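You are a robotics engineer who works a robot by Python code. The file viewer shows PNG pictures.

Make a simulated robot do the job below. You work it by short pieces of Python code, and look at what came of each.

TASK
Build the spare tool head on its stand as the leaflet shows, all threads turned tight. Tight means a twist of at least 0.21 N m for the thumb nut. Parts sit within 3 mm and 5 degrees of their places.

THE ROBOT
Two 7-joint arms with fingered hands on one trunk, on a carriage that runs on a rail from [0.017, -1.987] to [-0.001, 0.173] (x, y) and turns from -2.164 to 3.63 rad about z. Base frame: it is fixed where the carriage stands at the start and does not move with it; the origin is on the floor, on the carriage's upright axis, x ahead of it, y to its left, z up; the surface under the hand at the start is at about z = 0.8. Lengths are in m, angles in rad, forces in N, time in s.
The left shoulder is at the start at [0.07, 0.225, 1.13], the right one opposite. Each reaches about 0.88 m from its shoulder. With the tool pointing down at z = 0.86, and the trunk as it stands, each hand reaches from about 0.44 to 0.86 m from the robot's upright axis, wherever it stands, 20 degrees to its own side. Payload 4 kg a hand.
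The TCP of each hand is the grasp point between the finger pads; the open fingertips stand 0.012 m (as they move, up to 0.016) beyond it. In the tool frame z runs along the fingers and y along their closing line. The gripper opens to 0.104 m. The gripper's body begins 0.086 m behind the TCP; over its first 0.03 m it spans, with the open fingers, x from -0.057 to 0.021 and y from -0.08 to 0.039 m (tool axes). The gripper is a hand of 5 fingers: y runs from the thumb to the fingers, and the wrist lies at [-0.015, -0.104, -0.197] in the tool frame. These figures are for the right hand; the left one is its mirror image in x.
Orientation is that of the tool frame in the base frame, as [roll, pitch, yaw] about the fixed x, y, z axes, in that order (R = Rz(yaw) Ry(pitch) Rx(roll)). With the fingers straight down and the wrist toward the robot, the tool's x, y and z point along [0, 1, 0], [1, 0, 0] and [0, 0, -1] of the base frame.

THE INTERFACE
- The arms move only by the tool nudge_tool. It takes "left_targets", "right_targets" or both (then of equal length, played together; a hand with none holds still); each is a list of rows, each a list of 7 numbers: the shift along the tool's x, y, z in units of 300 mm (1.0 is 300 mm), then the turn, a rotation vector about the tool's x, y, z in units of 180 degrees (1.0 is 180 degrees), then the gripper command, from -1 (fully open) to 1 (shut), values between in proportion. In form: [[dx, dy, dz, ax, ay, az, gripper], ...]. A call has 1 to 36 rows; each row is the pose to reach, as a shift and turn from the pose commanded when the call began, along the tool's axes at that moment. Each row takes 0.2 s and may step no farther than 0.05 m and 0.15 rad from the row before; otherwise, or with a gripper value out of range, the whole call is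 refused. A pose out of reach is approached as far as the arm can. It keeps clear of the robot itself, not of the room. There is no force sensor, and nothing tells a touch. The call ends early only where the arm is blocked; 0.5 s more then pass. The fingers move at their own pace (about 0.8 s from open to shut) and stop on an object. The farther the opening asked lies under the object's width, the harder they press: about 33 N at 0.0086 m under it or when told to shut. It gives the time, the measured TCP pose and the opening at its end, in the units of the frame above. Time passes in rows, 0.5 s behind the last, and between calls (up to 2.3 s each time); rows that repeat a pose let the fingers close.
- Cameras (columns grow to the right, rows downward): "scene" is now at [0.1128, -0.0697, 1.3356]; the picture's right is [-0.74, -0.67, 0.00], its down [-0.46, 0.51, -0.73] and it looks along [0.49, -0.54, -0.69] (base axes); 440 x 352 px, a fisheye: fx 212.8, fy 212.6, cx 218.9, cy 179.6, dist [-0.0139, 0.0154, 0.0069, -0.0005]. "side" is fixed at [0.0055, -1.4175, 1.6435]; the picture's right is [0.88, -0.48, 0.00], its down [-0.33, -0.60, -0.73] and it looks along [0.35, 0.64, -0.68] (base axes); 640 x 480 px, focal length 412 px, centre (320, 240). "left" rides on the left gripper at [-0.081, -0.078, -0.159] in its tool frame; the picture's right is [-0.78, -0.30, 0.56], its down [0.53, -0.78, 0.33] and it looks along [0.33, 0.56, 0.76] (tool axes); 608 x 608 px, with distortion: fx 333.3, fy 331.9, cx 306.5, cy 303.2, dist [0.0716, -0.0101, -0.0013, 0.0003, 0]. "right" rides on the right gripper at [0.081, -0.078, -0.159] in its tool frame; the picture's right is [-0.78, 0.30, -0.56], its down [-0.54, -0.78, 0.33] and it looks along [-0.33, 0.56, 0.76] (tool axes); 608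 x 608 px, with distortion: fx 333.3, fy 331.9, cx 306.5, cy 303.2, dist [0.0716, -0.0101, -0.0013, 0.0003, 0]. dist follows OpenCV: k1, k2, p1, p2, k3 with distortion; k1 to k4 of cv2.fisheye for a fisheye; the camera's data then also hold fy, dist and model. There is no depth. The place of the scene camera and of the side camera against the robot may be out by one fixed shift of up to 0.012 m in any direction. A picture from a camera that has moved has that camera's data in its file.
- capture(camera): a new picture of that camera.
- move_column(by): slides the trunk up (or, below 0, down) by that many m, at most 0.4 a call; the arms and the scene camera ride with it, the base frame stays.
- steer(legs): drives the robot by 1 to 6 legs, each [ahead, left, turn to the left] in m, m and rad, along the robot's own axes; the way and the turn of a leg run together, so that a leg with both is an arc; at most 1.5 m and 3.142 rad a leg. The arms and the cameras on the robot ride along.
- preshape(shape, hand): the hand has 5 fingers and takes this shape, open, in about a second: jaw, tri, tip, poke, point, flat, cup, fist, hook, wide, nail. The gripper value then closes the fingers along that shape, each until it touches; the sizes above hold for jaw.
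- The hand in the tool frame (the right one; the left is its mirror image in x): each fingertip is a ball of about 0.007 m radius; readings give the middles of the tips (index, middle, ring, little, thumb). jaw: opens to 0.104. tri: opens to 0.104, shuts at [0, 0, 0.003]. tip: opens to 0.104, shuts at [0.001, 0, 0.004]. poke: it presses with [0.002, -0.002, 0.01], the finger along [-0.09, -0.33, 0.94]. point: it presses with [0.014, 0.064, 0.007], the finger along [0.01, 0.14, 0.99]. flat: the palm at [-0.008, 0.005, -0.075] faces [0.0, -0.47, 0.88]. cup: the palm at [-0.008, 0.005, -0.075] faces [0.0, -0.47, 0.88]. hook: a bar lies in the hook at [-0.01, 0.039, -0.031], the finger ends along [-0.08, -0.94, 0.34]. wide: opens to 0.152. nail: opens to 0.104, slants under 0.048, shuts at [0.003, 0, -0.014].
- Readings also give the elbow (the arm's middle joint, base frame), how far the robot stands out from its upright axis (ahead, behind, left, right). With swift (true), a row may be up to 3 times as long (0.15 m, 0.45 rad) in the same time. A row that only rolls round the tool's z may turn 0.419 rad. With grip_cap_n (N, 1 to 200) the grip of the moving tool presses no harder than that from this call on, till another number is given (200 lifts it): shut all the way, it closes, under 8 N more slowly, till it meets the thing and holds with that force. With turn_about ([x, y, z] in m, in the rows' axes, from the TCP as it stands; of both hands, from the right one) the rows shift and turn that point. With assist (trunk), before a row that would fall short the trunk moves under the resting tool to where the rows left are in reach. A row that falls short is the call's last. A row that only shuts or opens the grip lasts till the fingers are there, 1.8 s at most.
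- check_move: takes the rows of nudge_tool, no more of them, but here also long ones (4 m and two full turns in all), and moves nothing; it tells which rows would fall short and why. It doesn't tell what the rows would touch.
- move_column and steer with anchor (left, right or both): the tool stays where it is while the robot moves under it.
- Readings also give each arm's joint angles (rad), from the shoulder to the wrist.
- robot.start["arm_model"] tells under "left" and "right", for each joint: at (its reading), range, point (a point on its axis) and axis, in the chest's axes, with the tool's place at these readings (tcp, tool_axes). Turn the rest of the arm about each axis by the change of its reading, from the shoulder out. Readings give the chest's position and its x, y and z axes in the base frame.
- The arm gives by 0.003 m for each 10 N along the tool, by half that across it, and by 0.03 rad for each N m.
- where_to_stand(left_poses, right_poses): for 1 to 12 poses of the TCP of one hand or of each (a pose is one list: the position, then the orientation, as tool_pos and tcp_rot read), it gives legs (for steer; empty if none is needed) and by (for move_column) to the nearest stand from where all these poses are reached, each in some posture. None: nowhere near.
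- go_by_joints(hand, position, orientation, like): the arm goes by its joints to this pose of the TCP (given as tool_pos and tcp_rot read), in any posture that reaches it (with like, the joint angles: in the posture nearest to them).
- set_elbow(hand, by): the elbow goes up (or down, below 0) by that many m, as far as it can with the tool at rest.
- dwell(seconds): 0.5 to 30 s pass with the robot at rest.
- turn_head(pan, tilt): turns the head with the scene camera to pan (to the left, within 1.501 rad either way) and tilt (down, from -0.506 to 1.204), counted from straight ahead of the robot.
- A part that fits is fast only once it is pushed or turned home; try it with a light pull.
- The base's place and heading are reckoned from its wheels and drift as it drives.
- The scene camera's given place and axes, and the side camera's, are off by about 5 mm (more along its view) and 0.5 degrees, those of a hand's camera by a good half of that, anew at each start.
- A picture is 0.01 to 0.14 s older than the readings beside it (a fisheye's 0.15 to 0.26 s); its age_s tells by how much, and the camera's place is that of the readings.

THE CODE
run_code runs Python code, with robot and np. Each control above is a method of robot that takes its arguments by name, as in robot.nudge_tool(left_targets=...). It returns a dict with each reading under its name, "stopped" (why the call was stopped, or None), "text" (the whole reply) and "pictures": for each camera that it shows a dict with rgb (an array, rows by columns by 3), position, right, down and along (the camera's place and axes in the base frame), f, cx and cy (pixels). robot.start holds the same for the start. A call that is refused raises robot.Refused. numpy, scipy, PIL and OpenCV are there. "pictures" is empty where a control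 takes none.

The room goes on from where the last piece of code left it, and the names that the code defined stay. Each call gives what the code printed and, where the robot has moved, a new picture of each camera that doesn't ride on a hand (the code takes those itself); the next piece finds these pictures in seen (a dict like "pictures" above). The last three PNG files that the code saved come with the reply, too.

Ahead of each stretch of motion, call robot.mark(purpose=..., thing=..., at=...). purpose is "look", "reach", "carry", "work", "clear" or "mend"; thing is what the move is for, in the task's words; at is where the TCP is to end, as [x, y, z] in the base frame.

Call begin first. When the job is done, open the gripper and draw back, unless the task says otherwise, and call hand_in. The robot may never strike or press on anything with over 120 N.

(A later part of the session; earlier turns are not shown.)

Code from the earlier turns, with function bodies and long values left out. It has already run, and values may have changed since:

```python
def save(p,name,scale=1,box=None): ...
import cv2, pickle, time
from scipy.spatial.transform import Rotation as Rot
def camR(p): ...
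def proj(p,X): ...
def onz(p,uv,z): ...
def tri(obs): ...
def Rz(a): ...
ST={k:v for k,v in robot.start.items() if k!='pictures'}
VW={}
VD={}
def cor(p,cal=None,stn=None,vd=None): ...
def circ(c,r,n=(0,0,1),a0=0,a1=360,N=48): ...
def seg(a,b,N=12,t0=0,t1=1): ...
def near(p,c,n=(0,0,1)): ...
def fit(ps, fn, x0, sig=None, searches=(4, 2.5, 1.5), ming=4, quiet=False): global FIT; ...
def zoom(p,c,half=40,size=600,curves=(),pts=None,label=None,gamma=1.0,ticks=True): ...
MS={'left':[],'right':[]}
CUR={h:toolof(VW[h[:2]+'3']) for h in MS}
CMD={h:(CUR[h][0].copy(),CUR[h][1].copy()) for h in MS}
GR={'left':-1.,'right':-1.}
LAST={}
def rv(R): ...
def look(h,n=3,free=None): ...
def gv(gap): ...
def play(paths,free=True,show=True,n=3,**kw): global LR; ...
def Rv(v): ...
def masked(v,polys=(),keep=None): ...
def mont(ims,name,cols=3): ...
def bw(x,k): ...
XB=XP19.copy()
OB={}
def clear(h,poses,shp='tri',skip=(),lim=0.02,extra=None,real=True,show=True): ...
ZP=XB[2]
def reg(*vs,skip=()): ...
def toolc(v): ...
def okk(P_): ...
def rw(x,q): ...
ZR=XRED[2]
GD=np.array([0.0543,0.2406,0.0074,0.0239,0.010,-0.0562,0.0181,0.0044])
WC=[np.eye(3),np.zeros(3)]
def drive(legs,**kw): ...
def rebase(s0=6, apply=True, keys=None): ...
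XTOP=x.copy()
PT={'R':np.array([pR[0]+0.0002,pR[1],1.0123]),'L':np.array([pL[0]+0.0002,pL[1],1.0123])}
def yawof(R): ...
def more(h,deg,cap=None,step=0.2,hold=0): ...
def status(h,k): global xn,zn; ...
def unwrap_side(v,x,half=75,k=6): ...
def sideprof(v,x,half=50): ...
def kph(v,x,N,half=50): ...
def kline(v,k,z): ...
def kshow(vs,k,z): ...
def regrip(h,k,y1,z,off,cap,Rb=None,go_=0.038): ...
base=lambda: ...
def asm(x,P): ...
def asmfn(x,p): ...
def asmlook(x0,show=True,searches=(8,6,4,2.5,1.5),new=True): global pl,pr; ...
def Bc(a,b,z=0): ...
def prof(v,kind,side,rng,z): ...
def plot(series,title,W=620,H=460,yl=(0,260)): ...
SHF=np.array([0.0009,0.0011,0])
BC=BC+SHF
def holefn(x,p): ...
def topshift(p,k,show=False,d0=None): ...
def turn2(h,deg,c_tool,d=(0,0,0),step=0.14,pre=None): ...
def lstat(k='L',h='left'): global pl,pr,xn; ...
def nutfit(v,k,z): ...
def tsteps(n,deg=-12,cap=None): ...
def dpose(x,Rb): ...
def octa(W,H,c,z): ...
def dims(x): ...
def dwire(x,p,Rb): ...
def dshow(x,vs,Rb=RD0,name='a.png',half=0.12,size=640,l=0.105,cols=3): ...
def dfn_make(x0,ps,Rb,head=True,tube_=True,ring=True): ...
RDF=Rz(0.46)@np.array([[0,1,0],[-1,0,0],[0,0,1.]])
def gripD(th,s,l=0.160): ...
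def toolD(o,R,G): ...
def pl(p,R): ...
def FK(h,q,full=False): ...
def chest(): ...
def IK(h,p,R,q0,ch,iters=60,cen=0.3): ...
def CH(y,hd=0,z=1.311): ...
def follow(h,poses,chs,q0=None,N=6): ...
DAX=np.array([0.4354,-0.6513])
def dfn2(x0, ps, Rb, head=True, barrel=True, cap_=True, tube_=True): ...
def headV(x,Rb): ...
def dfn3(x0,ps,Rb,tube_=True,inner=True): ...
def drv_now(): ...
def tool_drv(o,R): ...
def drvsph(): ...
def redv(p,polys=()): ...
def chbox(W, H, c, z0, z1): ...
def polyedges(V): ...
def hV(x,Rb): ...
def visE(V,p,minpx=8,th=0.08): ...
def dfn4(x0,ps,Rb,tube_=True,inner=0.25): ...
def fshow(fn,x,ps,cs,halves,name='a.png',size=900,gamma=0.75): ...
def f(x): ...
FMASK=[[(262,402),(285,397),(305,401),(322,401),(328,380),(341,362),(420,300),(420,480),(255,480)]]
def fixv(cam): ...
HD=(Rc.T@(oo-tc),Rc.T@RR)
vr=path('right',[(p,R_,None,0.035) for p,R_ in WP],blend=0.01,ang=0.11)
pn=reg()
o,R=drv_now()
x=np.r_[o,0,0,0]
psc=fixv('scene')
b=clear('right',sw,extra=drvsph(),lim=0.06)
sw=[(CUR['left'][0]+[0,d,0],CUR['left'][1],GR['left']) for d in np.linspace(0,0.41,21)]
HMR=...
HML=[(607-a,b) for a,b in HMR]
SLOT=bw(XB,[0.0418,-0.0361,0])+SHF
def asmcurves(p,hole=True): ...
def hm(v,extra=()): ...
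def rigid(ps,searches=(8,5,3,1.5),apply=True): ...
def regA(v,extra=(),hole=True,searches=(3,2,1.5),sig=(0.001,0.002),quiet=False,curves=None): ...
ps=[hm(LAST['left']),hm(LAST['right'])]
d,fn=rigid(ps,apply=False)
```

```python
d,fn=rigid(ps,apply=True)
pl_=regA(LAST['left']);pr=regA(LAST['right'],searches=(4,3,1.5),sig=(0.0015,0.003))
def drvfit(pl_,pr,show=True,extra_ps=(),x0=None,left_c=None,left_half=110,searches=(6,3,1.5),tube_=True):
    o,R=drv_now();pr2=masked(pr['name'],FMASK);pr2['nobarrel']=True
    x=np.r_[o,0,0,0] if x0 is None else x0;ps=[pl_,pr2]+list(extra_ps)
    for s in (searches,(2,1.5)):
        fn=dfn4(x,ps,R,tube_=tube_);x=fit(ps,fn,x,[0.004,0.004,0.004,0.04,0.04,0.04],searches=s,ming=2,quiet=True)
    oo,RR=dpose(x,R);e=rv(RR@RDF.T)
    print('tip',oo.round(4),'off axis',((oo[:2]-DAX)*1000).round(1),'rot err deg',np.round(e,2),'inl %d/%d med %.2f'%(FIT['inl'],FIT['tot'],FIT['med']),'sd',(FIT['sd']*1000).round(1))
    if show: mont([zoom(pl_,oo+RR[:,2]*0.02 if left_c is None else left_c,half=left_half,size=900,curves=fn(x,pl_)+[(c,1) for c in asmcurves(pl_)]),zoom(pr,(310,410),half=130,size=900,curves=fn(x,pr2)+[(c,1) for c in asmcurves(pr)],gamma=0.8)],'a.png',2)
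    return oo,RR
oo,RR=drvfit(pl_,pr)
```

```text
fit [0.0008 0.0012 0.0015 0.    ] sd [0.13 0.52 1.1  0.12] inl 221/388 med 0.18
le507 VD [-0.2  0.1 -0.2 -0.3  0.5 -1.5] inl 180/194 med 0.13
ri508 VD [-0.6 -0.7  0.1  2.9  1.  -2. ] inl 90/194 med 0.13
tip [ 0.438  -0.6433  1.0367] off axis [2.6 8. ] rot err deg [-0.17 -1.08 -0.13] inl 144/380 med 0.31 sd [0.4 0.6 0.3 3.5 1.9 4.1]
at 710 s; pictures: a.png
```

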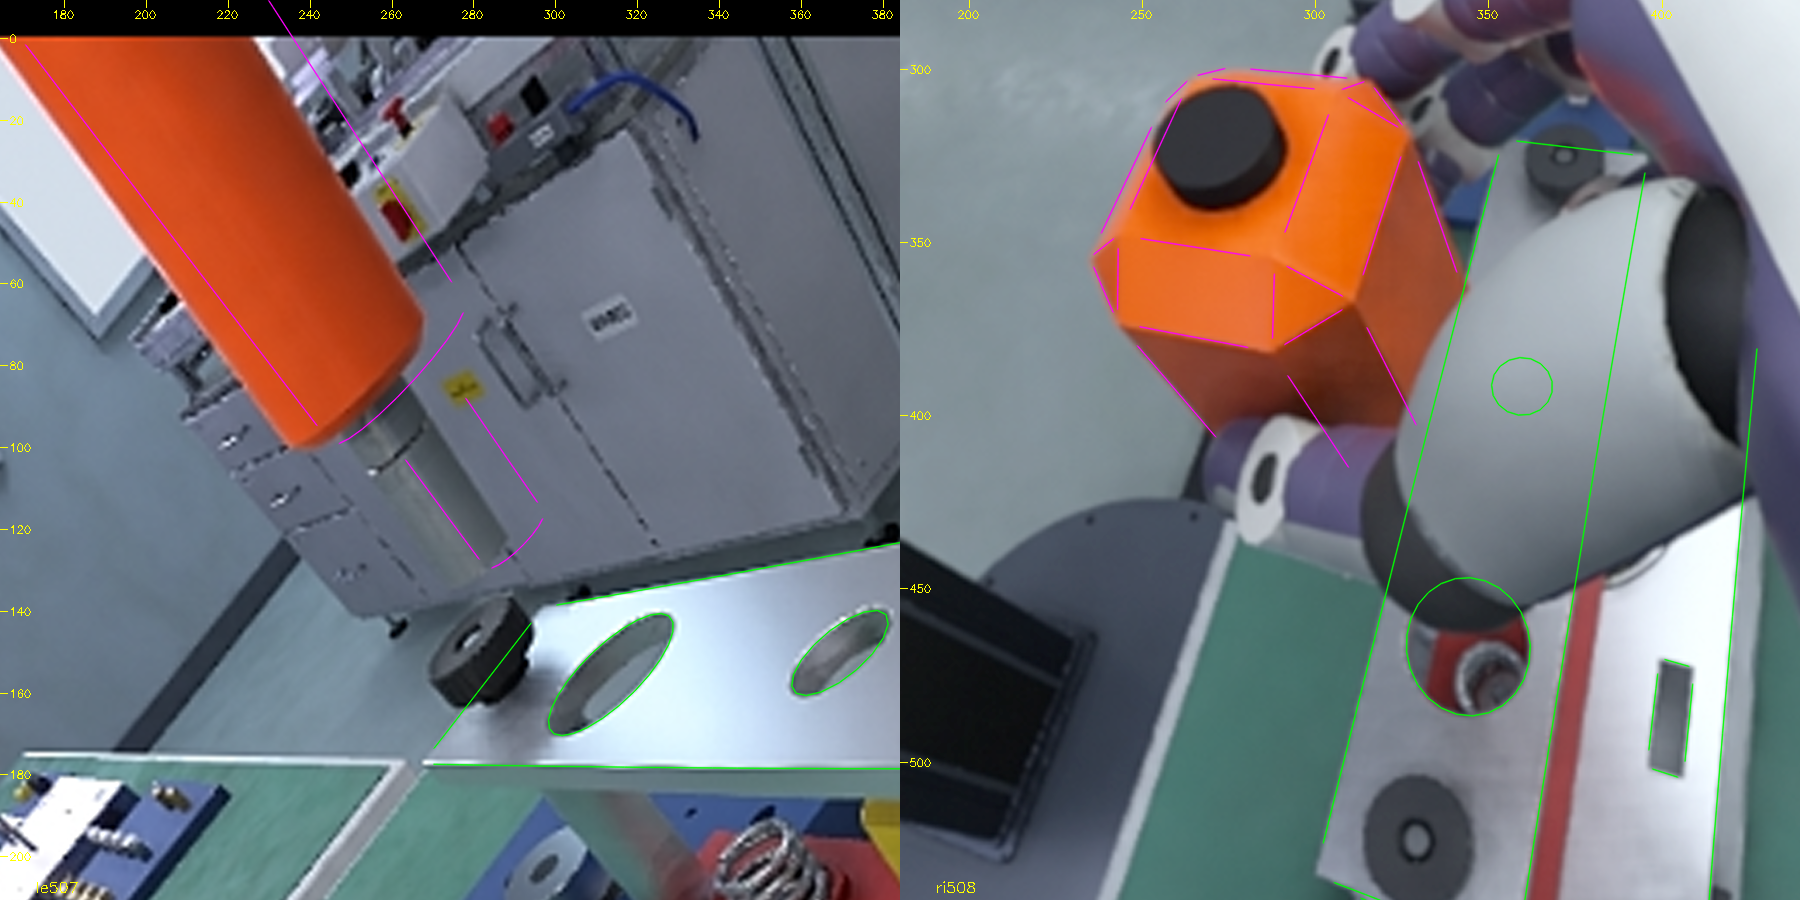

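```python
def drvinit(pl_,pr):
    # coarse: match the orange barrel's axis in the left picture by turning the driver about the grip
    o,R=drv_now();r=pl_['rgb'].astype(float);m=((r[...,0]-r[...,1])>70)&(r[...,0]>150)&(r[...,1]>45)
    g=o+R[:,2]*0.158;best=None
    for a in np.radians(np.arange(-6,6.01,0.25)):
        Q=Rv(R[:,0]*a);oo=g+Q@(o-g);RR=Q@R;P=np.array([oo+RR@[0.015*np.cos(t),0.015*np.sin(t),l] for l in np.linspace(0.04,0.1,7) for t in np.linspace(0,6.28,16,endpoint=False)])
        u=proj(pl_,P);k=np.isfinite(u).all(1)&(u>0).all(1)&(u<607).all(1);u=u[k].round().astype(int);s=cv2.GaussianBlur(m.astype(np.float32),(0,0),2)[u[:,1],u[:,0]].mean()
        if best is None or s>best[0]: best=(s,np.r_[oo,R[:,0]*a],a)
    print('init',round(np.degrees(best[2]),2),round(float(best[0]),2));return best[1]
x0=drvinit(pl_,pr);oo,RR=drvfit(pl_,pr,x0=x0,searches=(4,2.5,1.5))
psc=fixv('scene');Cs=asmcurves(psc)
save(np.hstack([zoom(psc,np.r_[DAX,1.05],half=55,size=900,curves=[(c,1) for c in Cs]+dfn4(np.r_[oo,0,0,0],[psc],RR)(np.r_[oo,0,0,0],psc)),zoom(psc,np.r_[DAX,1.05],half=55,size=900)]),'b.png')
```

```text
init 6.0 0.87
tip [ 0.4494 -0.6393  1.0405] off axis [14. 12.] rot err deg [ 1.28 -4.86  0.96] inl 101/408 med 0.44 sd [0.3 0.7 0.2 3.7 2.  5.6]
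at 710 s; pictures: a.png, b.png
```

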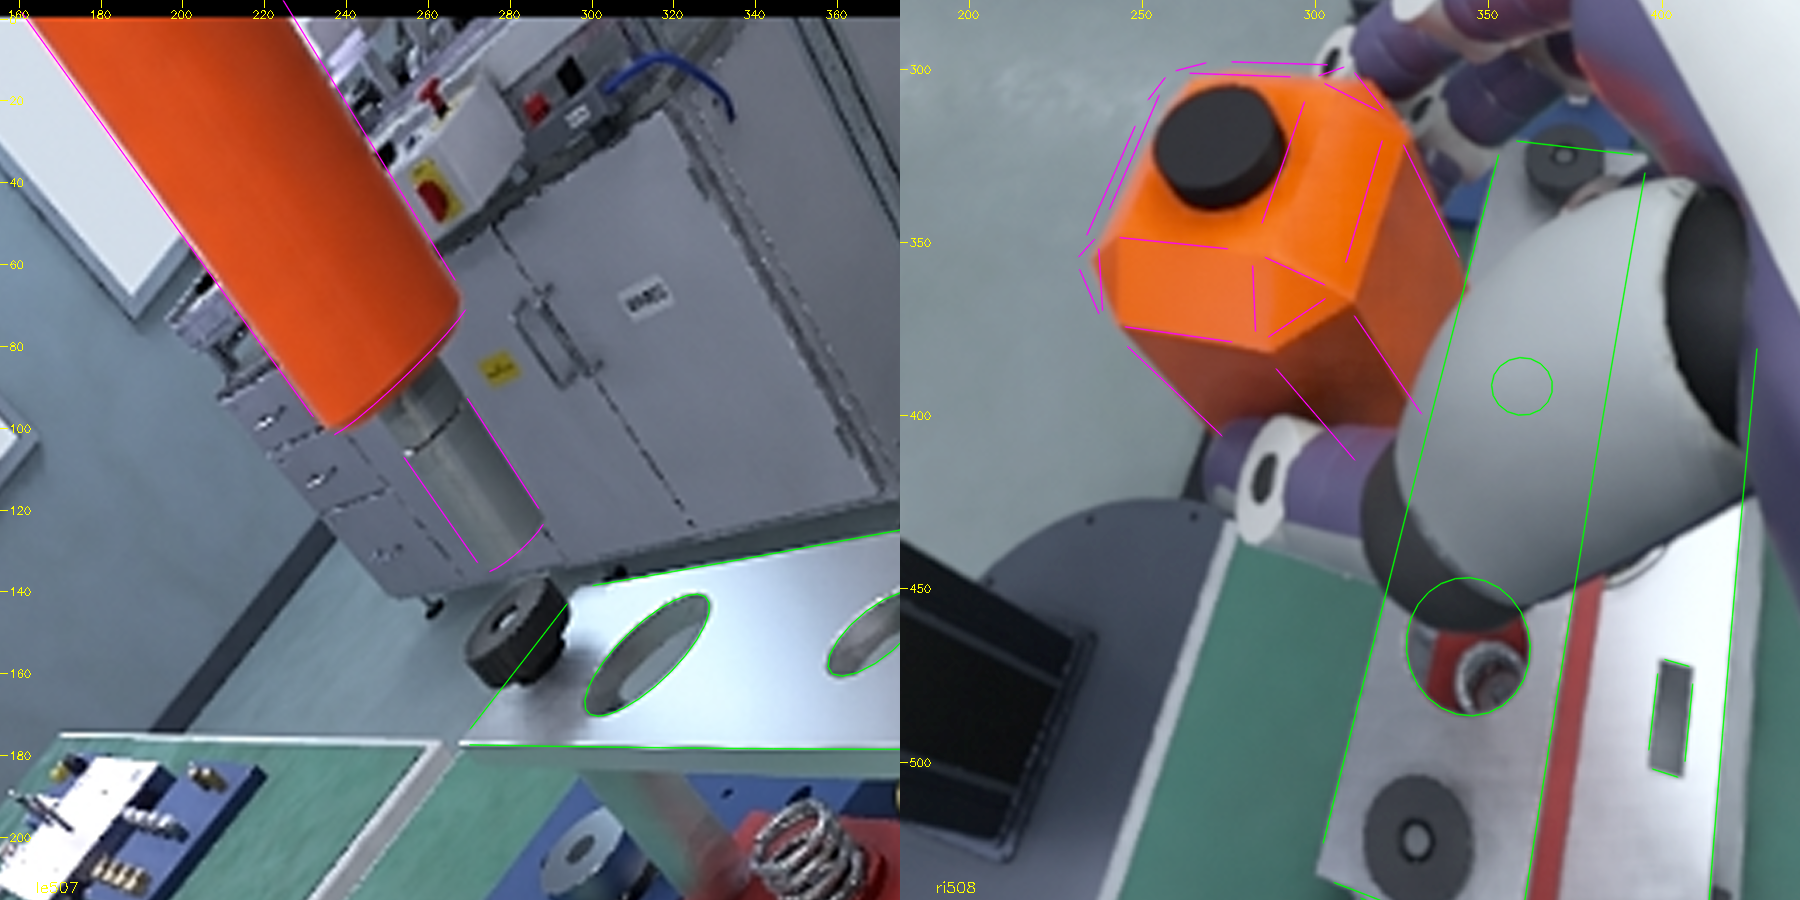

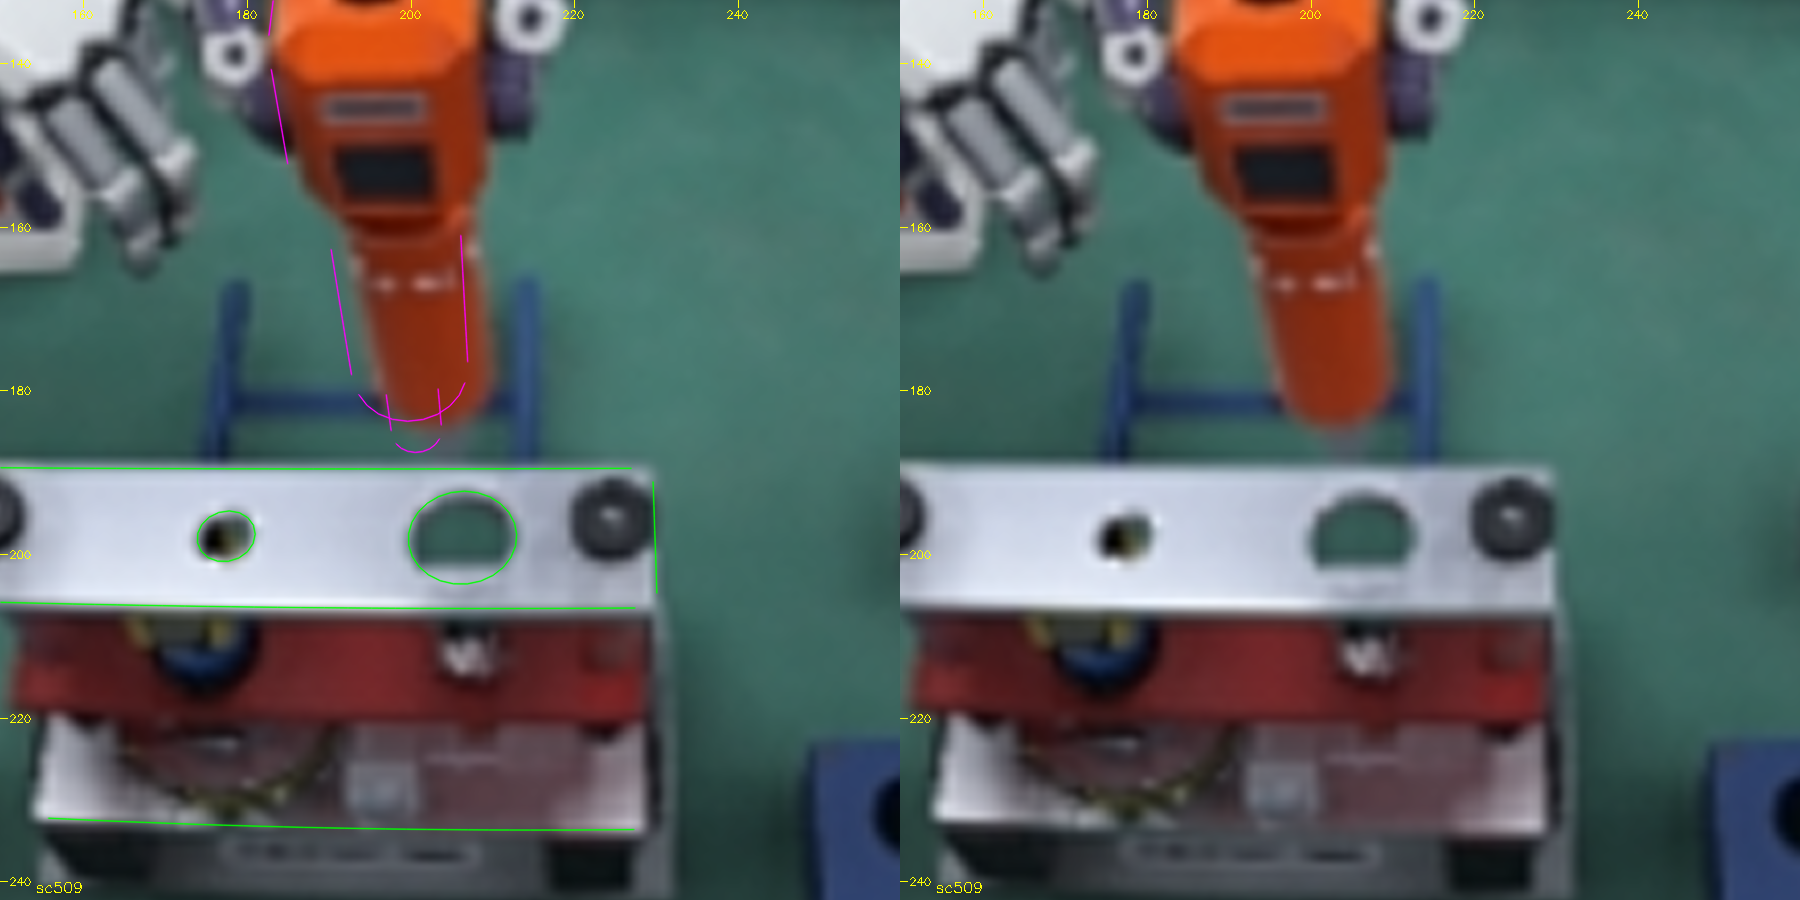

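```python
def regS(p,hole=True):
    v=p['name'];VD.pop(v,None);p=cor(v);C=asmcurves(p,hole);Rc=camR(p).T;c=p['position']
    fn=lambda d,q:[((X-c)@Rc-d[:3])@Rv(d[3:])@Rc.T+c for X in C]
    d=fit([p],fn,np.zeros(6),[0.0015]*3+[0.002]*3,searches=(1.5,1.2),quiet=True);VD[v]=d;print(v,'VD',(d*1000).round(1),'inl %d/%d med %.2f'%(FIT['inl'],FIT['tot'],FIT['med']));return cor(v)
def omask(p): r=p['rgb'].astype(float);return cv2.GaussianBlur((((r[...,0]-r[...,1])>0.3*(r[...,0]+r[...,1]))&(r[...,0]>90)&(r[...,1]>r[...,2]+8)).astype(np.float32),(0,0),1.5)
def drvinit(ps,lmin=0.04):
    o,R=drv_now();g=o+R[:,2]*0.158;M=[omask(p) for p in ps];best=None
    P0=np.array([[0.016*np.cos(t),0.016*np.sin(t),l] for l in np.linspace(lmin,0.1,6) for t in np.linspace(0,6.28,12,endpoint=False)])
    for a in np.radians(np.arange(-7,7.01,0.35)):
      for b in np.radians(np.arange(-5,5.01,0.35)):
        w=R[:,0]*a+R[:,1]*b;Q=Rv(w);oo=g+Q@(o-g);P=oo+P0@(Q@R).T;s=0
        for p,m in zip(ps,M):
            u=proj(p,P);k=np.isfinite(u).all(1)&(u>0).all(1)&(u[:,0]<m.shape[1]-1)&(u[:,1]<m.shape[0]-1)
            if k.sum()>5: s+=cv2.remap(m,u[k,:1].astype(np.float32),u[k,1:].astype(np.float32),cv2.INTER_LINEAR).mean()
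        if best is None or s>best[0]: best=(s,np.r_[oo,w],a,b)
    print('init',np.degrees(best[2:]).round(2),round(float(best[0]),2));return best[1]
psc=regS(psc);x0=drvinit([pl_,psc]);oo,RR=drvfit(pl_,pr,x0=x0,extra_ps=[psc],searches=(4,2.5,1.5))
xx=np.r_[oo,0,0,0];save(zoom(psc,np.r_[DAX,1.07],half=55,size=900,curves=[(c,1) for c in asmcurves(psc)]+dfn4(xx,[psc],RR)(xx,psc)),'b.png')
```

```text
sc509 VD [ 0.1 -0.3  0.9  0.6  0.3 -0.5] inl 124/154 med 0.28
init [ 3.5  -2.55] 1.62
tip [ 0.4439 -0.6506  1.0392] off axis [8.5 0.7] rot err deg [-2.31 -2.59 -0.83] inl 173/461 med 0.43 sd [0.2 0.4 0.2 2.3 1.4 4.6]
at 710 s; pictures: a.png, b.png
```

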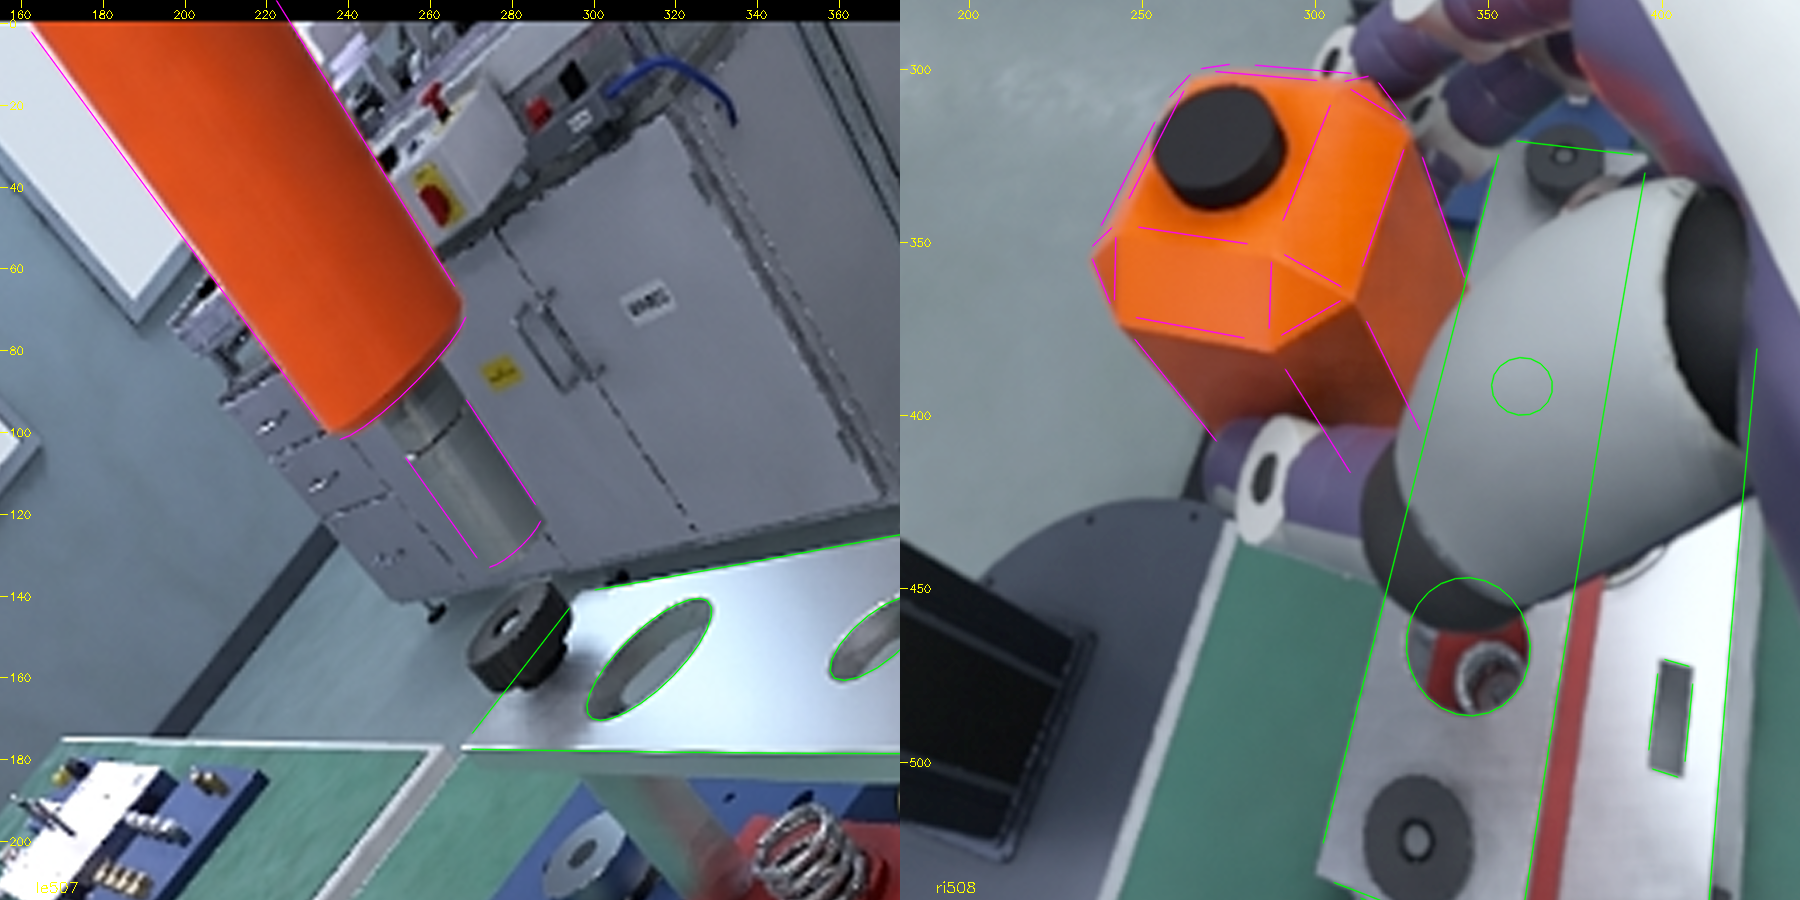

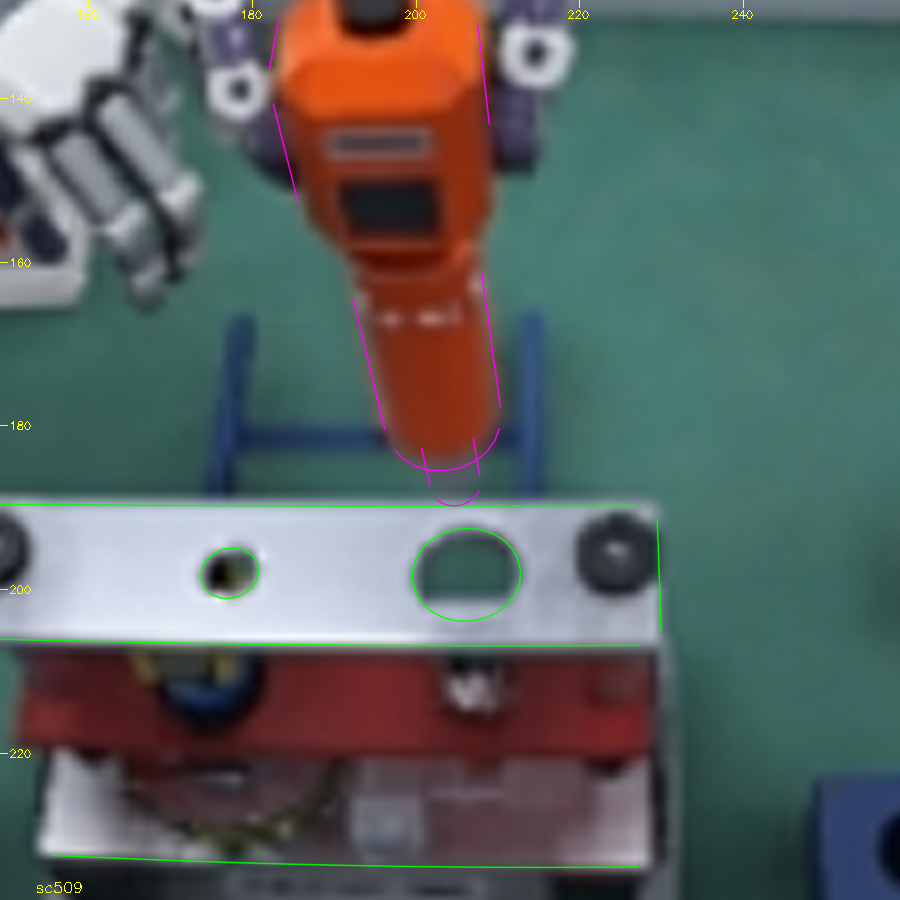

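```python
HOLE=rw(np.r_[XTOP[:3],0,0,XTOP[5]],[0,GD[5],0]);print(HOLE)
def drvfit2(pl_,pr,psc,x0=None,show=True,tube_=True,searches=(4,2.5,1.5),lh=110,lc=None,extra=None):
    o,R=drv_now();pr2=masked(pr['name'],FMASK);pr2['nobarrel']=True;ps=[pl_,pr2,psc]
    x=np.r_[o,0,0,0,0,0,0] if x0 is None else np.r_[x0[:6],0,0,0]
    for s in (searches,(2.5,1.5)):
        f0=dfn4(x[:6],ps,R,tube_=tube_)
        def fn(x,p):
            c=f0(np.r_[x[:3]+(x[6:9] if p['cam']=='right' else 0),x[3:6]],p)
            if p['cam']=='scene': c=[q for q in c if len(q) in(20,)or len(q)<8]
            return c
        x=fit(ps,fn,x,[0.004,0.004,0.004,0.04,0.04,0.04,0.0007,0.0007,0.001],searches=s,ming=2,quiet=True)
    oo,RR=dpose(x,R);e=rv(RR@RDF.T);a=RR[:,2];at=lambda z:((oo+a*(z-oo[2])/a[2])[:2]-HOLE[:2])*1000
    print('tip',oo.round(4),'off hole: tip',at(oo[2]).round(1),'barrel end',at(oo[2]+0.0345).round(1),'at plate',at(0.995).round(1),'rot err',np.round(e,2),'rcam',(x[6:9]*1000).round(1),'inl %d/%d med %.2f'%(FIT['inl'],FIT['tot'],FIT['med']))
    if show: mont([zoom(pl_,oo+RR[:,2]*0.03 if lc is None else lc,half=lh,size=900,curves=fn(x,pl_)+[(c,1) for c in asmcurves(pl_)]),zoom(pr,(310,410),half=130,size=900,curves=fn(x,pr2)+[(c,1) for c in asmcurves(pr)],gamma=0.8),zoom(psc,oo+RR[:,2]*0.07,half=50,size=900,curves=fn(x,psc)+[(c,1) for c in asmcurves(psc)]),zoom(pl_,np.r_[DAX,0.945],half=45,size=900,gamma=0.8)],'a.png',2)
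    return oo,RR
o,R=drv_now();oo,RR=drvfit2(pl_,pr,psc,x0=np.r_[oo,Rot.from_matrix(RR@R.T).as_rotvec()])
cs=[circ(np.r_[DAX,ZR+0.023],0.0112),circ(np.r_[DAX,ZR+0.001],0.0112),(circ(np.r_[DAX,ZP+0.0672],0.004),1)]
mont([zoom(p,np.r_[DAX,0.93],half=25,size=900,curves=cs,gamma=0.8) for p in(pl_,pr)],'b.png',2)
```

```text
[ 0.4349 -0.6523  0.9988]
tip [ 0.4447 -0.6491  1.0388] off hole: tip [9.8 3.2] barrel end [7.9 4. ] at plate [12.3  2.2] rot err [-1.28 -3.26 -0.47] rcam [ 1.3  1.3 -1. ] inl 255/448 med 0.19
at 710 s; pictures: a.png, b.png
```

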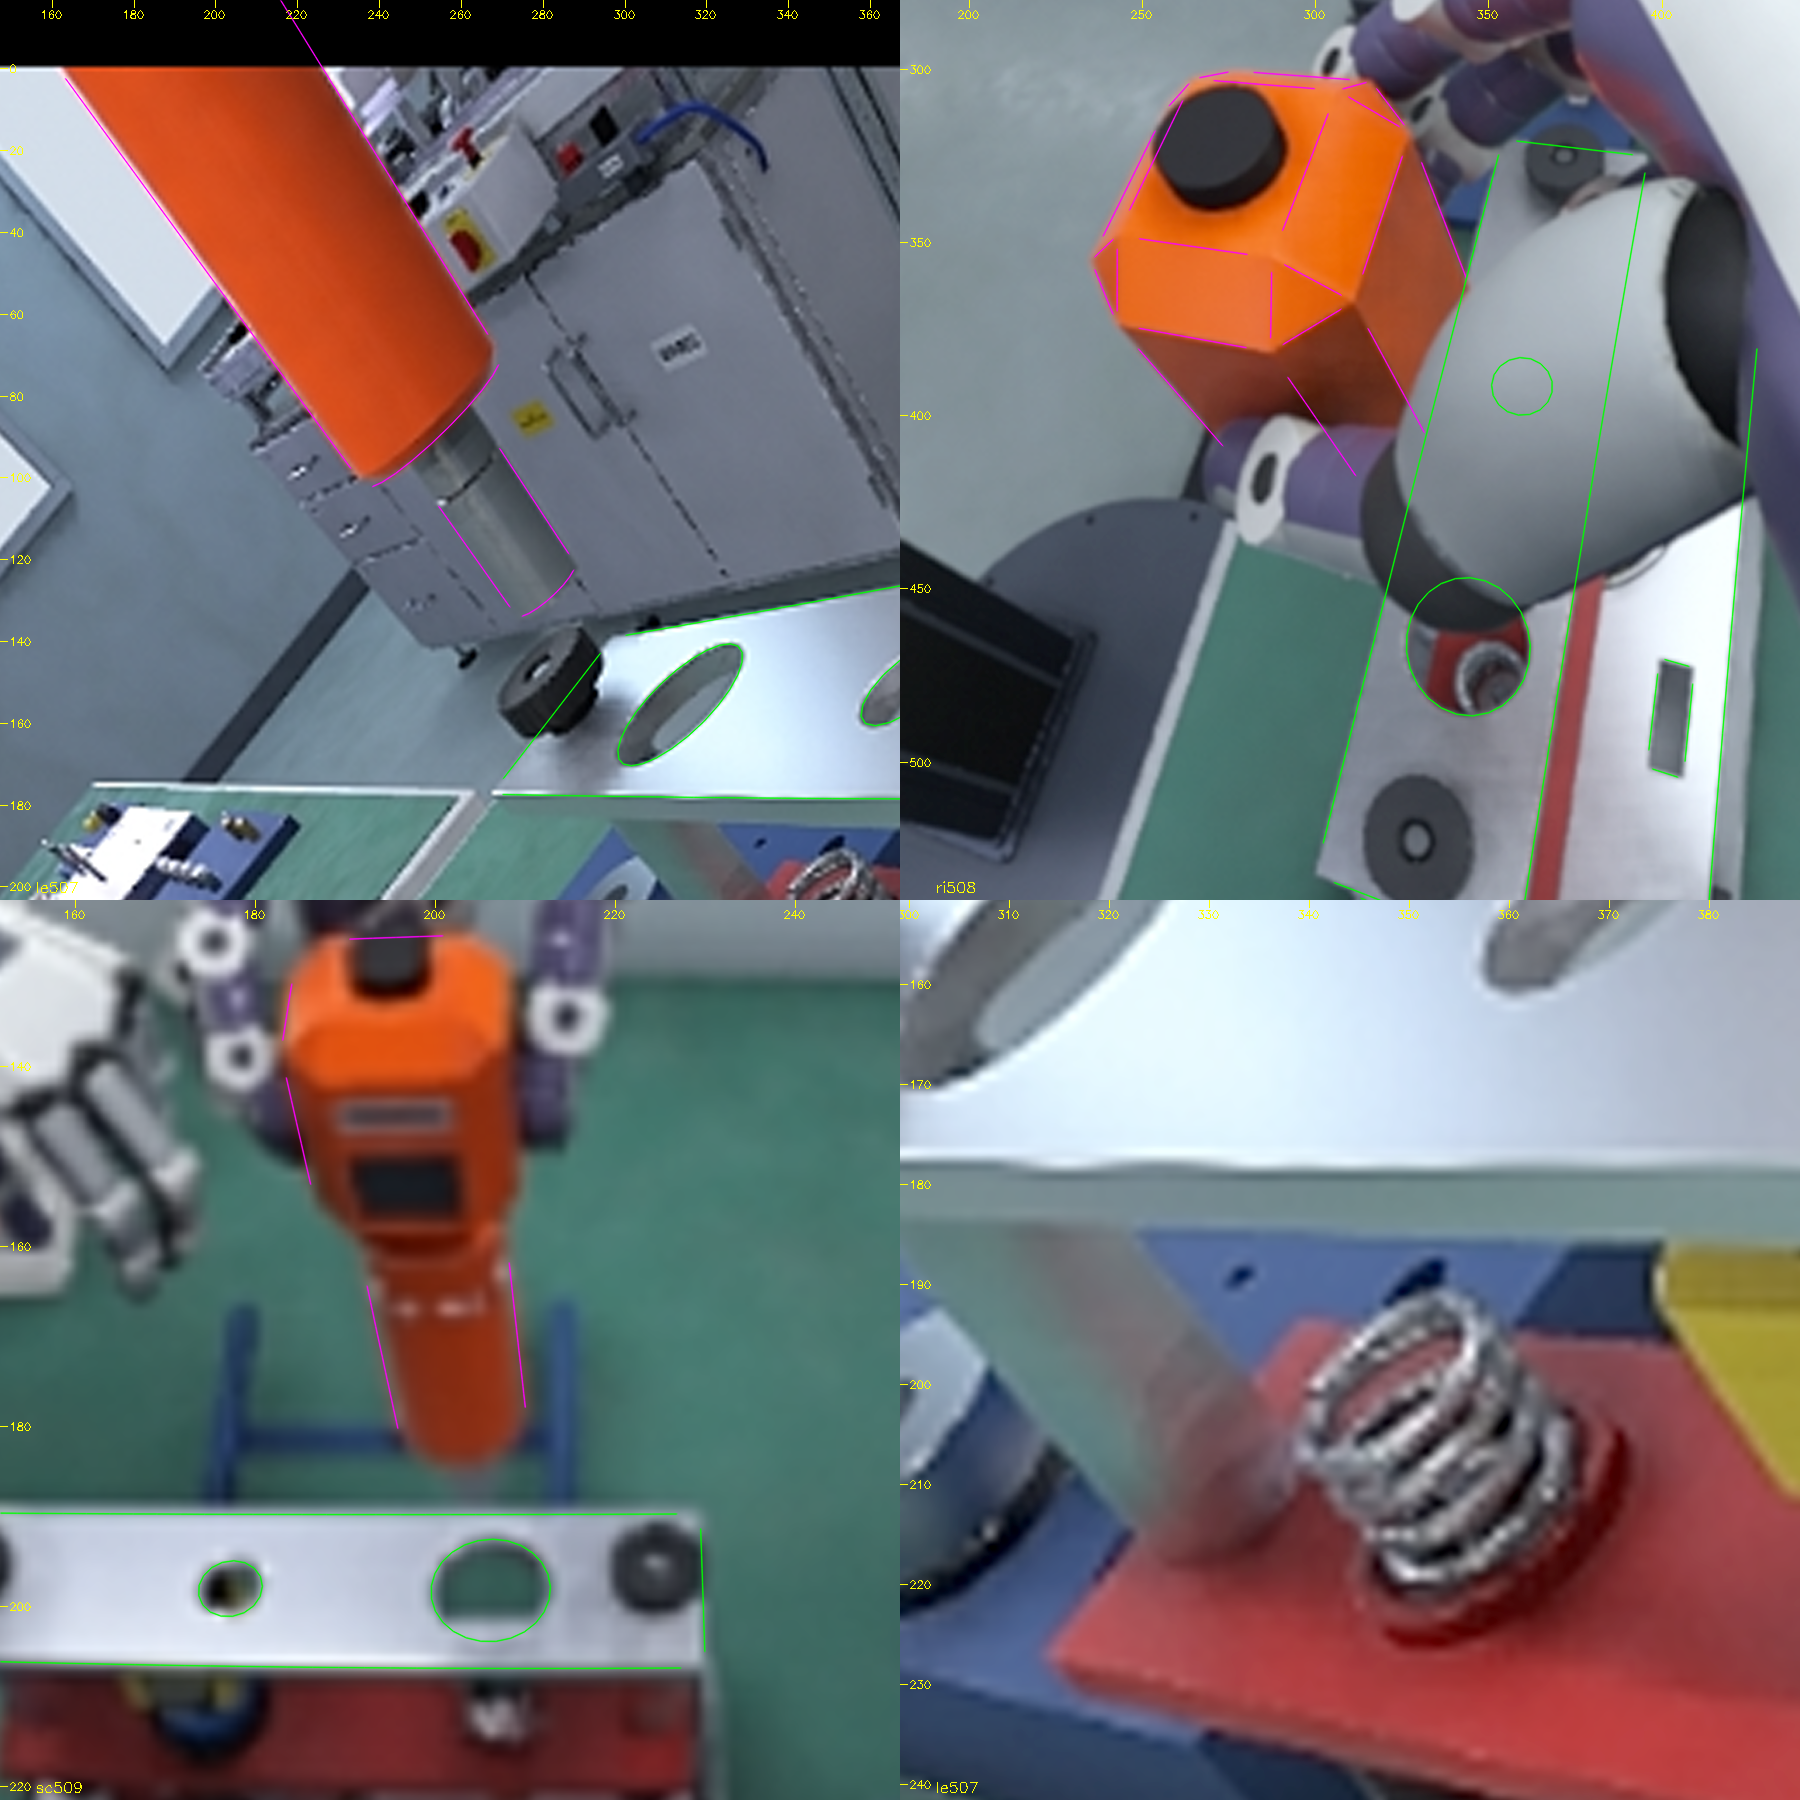

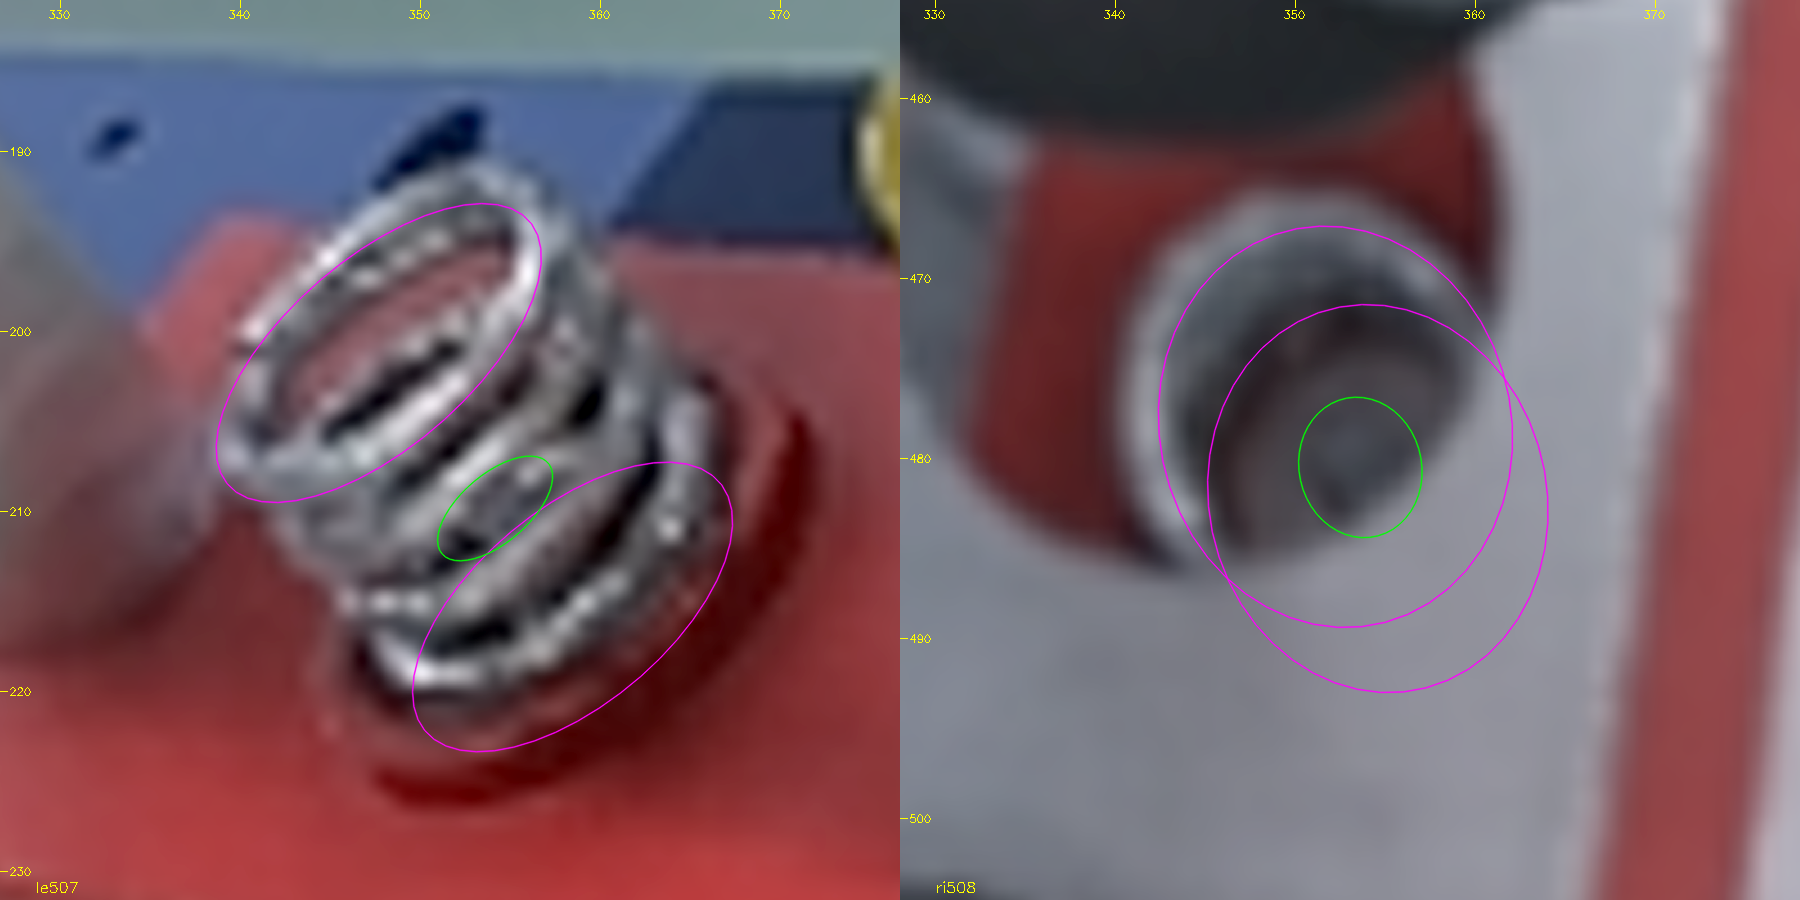

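```python
print(tri([(pl_,(348.3,199.3)),(pr,(350.8,476.6))]))
print(onz(pr,(353.5,481),ZP+0.0672))
fnS=lambda x,p:[circ(x[:3],x[3],a0=near(p,x[:3])+(100 if p['cam']=='left' else 0),a1=near(p,x[:3])+(260 if p['cam']=='left' else 360),N=24)]
pr3=masked(pr['name'],[[(344,486),(360,474),(375,474),(375,500),(344,500)]])
xs=fit([pl_,pr3],fnS,[0.434,-0.6505,0.939,0.012],[0.002,0.002,0.002,0.0005],searches=(1.5,1.2))
mont([zoom(p,np.r_[DAX,0.93],half=25,size=700,curves=fnS(xs,p)+[(circ(np.r_[HOLE[:2],0.939],0.008),1)],gamma=0.8) for p in(pl_,pr)],'b.png',2)
```

```text
(array([ 0.4338, -0.6505,  0.9394]), [[0.0, -0.0], [0.0, 0.0]])
[ 0.4354 -0.6518  0.925 ]
fit [ 0.4341 -0.6508  0.9396  0.012 ] sd [0.29 0.29 0.35 0.24] inl 33/48 med 0.12
at 710 s; pictures: b.png
```

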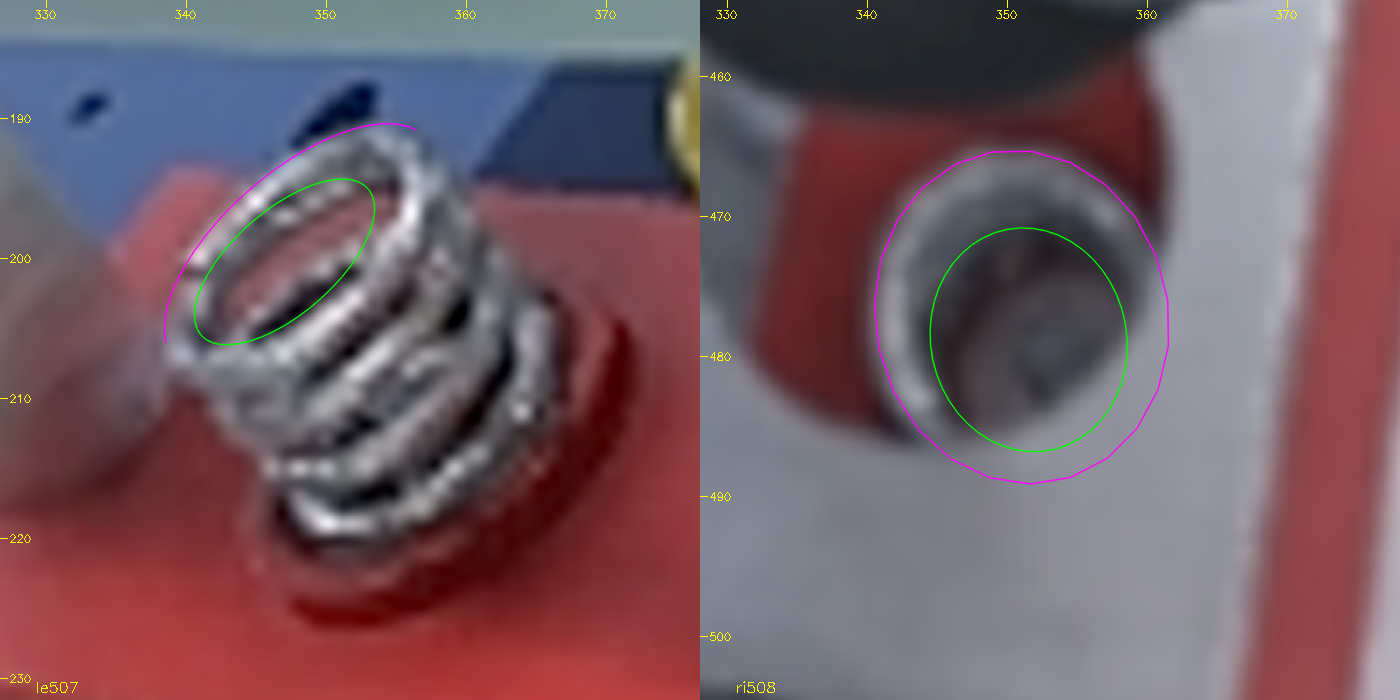

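```python
def setHD(oo,RR):
    global HD
    tc,Rc=toolc(LAST['right']);HD=(Rc.T@(oo-tc),Rc.T@RR)
def dmove(oo,RR,tips,ns,Rt=None,gain=1.0,hold=0,**kw):
    # move the held driver from the measured (oo,RR) to orientation Rt with its tip through the points `tips`
    Rt=RDF if Rt is None else Rt;w=Rot.from_matrix(Rt@RR.T).as_rotvec()*gain;tc,_=toolc(LAST['right']);c=oo-tc;p,R=CMD['right'];v=[];prev=oo
    for k,(t,n) in enumerate(zip(tips,ns)):
        t=np.asarray(t,float)
        for i in range(1,n+1):
            q=Rv(w*(i/n if k==0 else 1));tt=prev+(t-prev)*i/n;v.append((p+(tt-oo)+c-q@c,q@R,GR['right']))
        prev=t
    return v+[v[-1]]*hold
def dlook(show=True,init=False,**kw):
    global pl_,pr,psc
    look('left');pl_=regA(LAST['left'],hole=False,quiet=True);pr=regA(LAST['right'],hole=False,searches=(4,3,1.5),sig=(0.0015,0.003),quiet=True);psc=regS(fixv('scene'),hole=False)
    x0=drvinit([pl_,psc]) if init else None
    r=drvfit2(pl_,pr,psc,x0=x0,show=show,**kw);print(ST['right_fingertips']);return r
setHD(oo,RR)
v=dmove(oo,RR,[np.r_[HOLE[:2],1.018],np.r_[HOLE[:2],0.971]],[3,4])
if okk({'right':v}):
    play({'right':v},free=False)
    oo,RR=dlook(tube_=False,lc=np.r_[DAX,1.03])
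```

```text
every row is in reach
right ri510 t 712.7 p [ 0.4378 -0.6493  1.1318] rot [52.65 -0.32 91.06] meas-cmd [-1.3 -1.9 -0.8] [ 0.3  -0.13  0.15] gap 0.0302 chest z 1.3108
sc512 VD [-0.4 -0.3  0.8  0.5 -0.3 -0.4] inl 104/128 med 0.29
tip [ 0.4368 -0.6511  0.9735] off hole: tip [1.9 1.1] barrel end [1.6 0.9] at plate [1.7 1. ] rot err [ 0.35 -0.46  0.5 ] rcam [ 0.6  0.6 -3. ] inl 277/422 med 0.14
[[0.0091, 0.0234, 0.0046], [-0.0102, 0.0236, 0.0047], [-0.0252, -0.0055, -0.0655], [-0.0366, -0.0066, -0.0718], [-0.0013, -0.0293, 0.0022]]
at 713 s; pictures: scene, side, a.png
```

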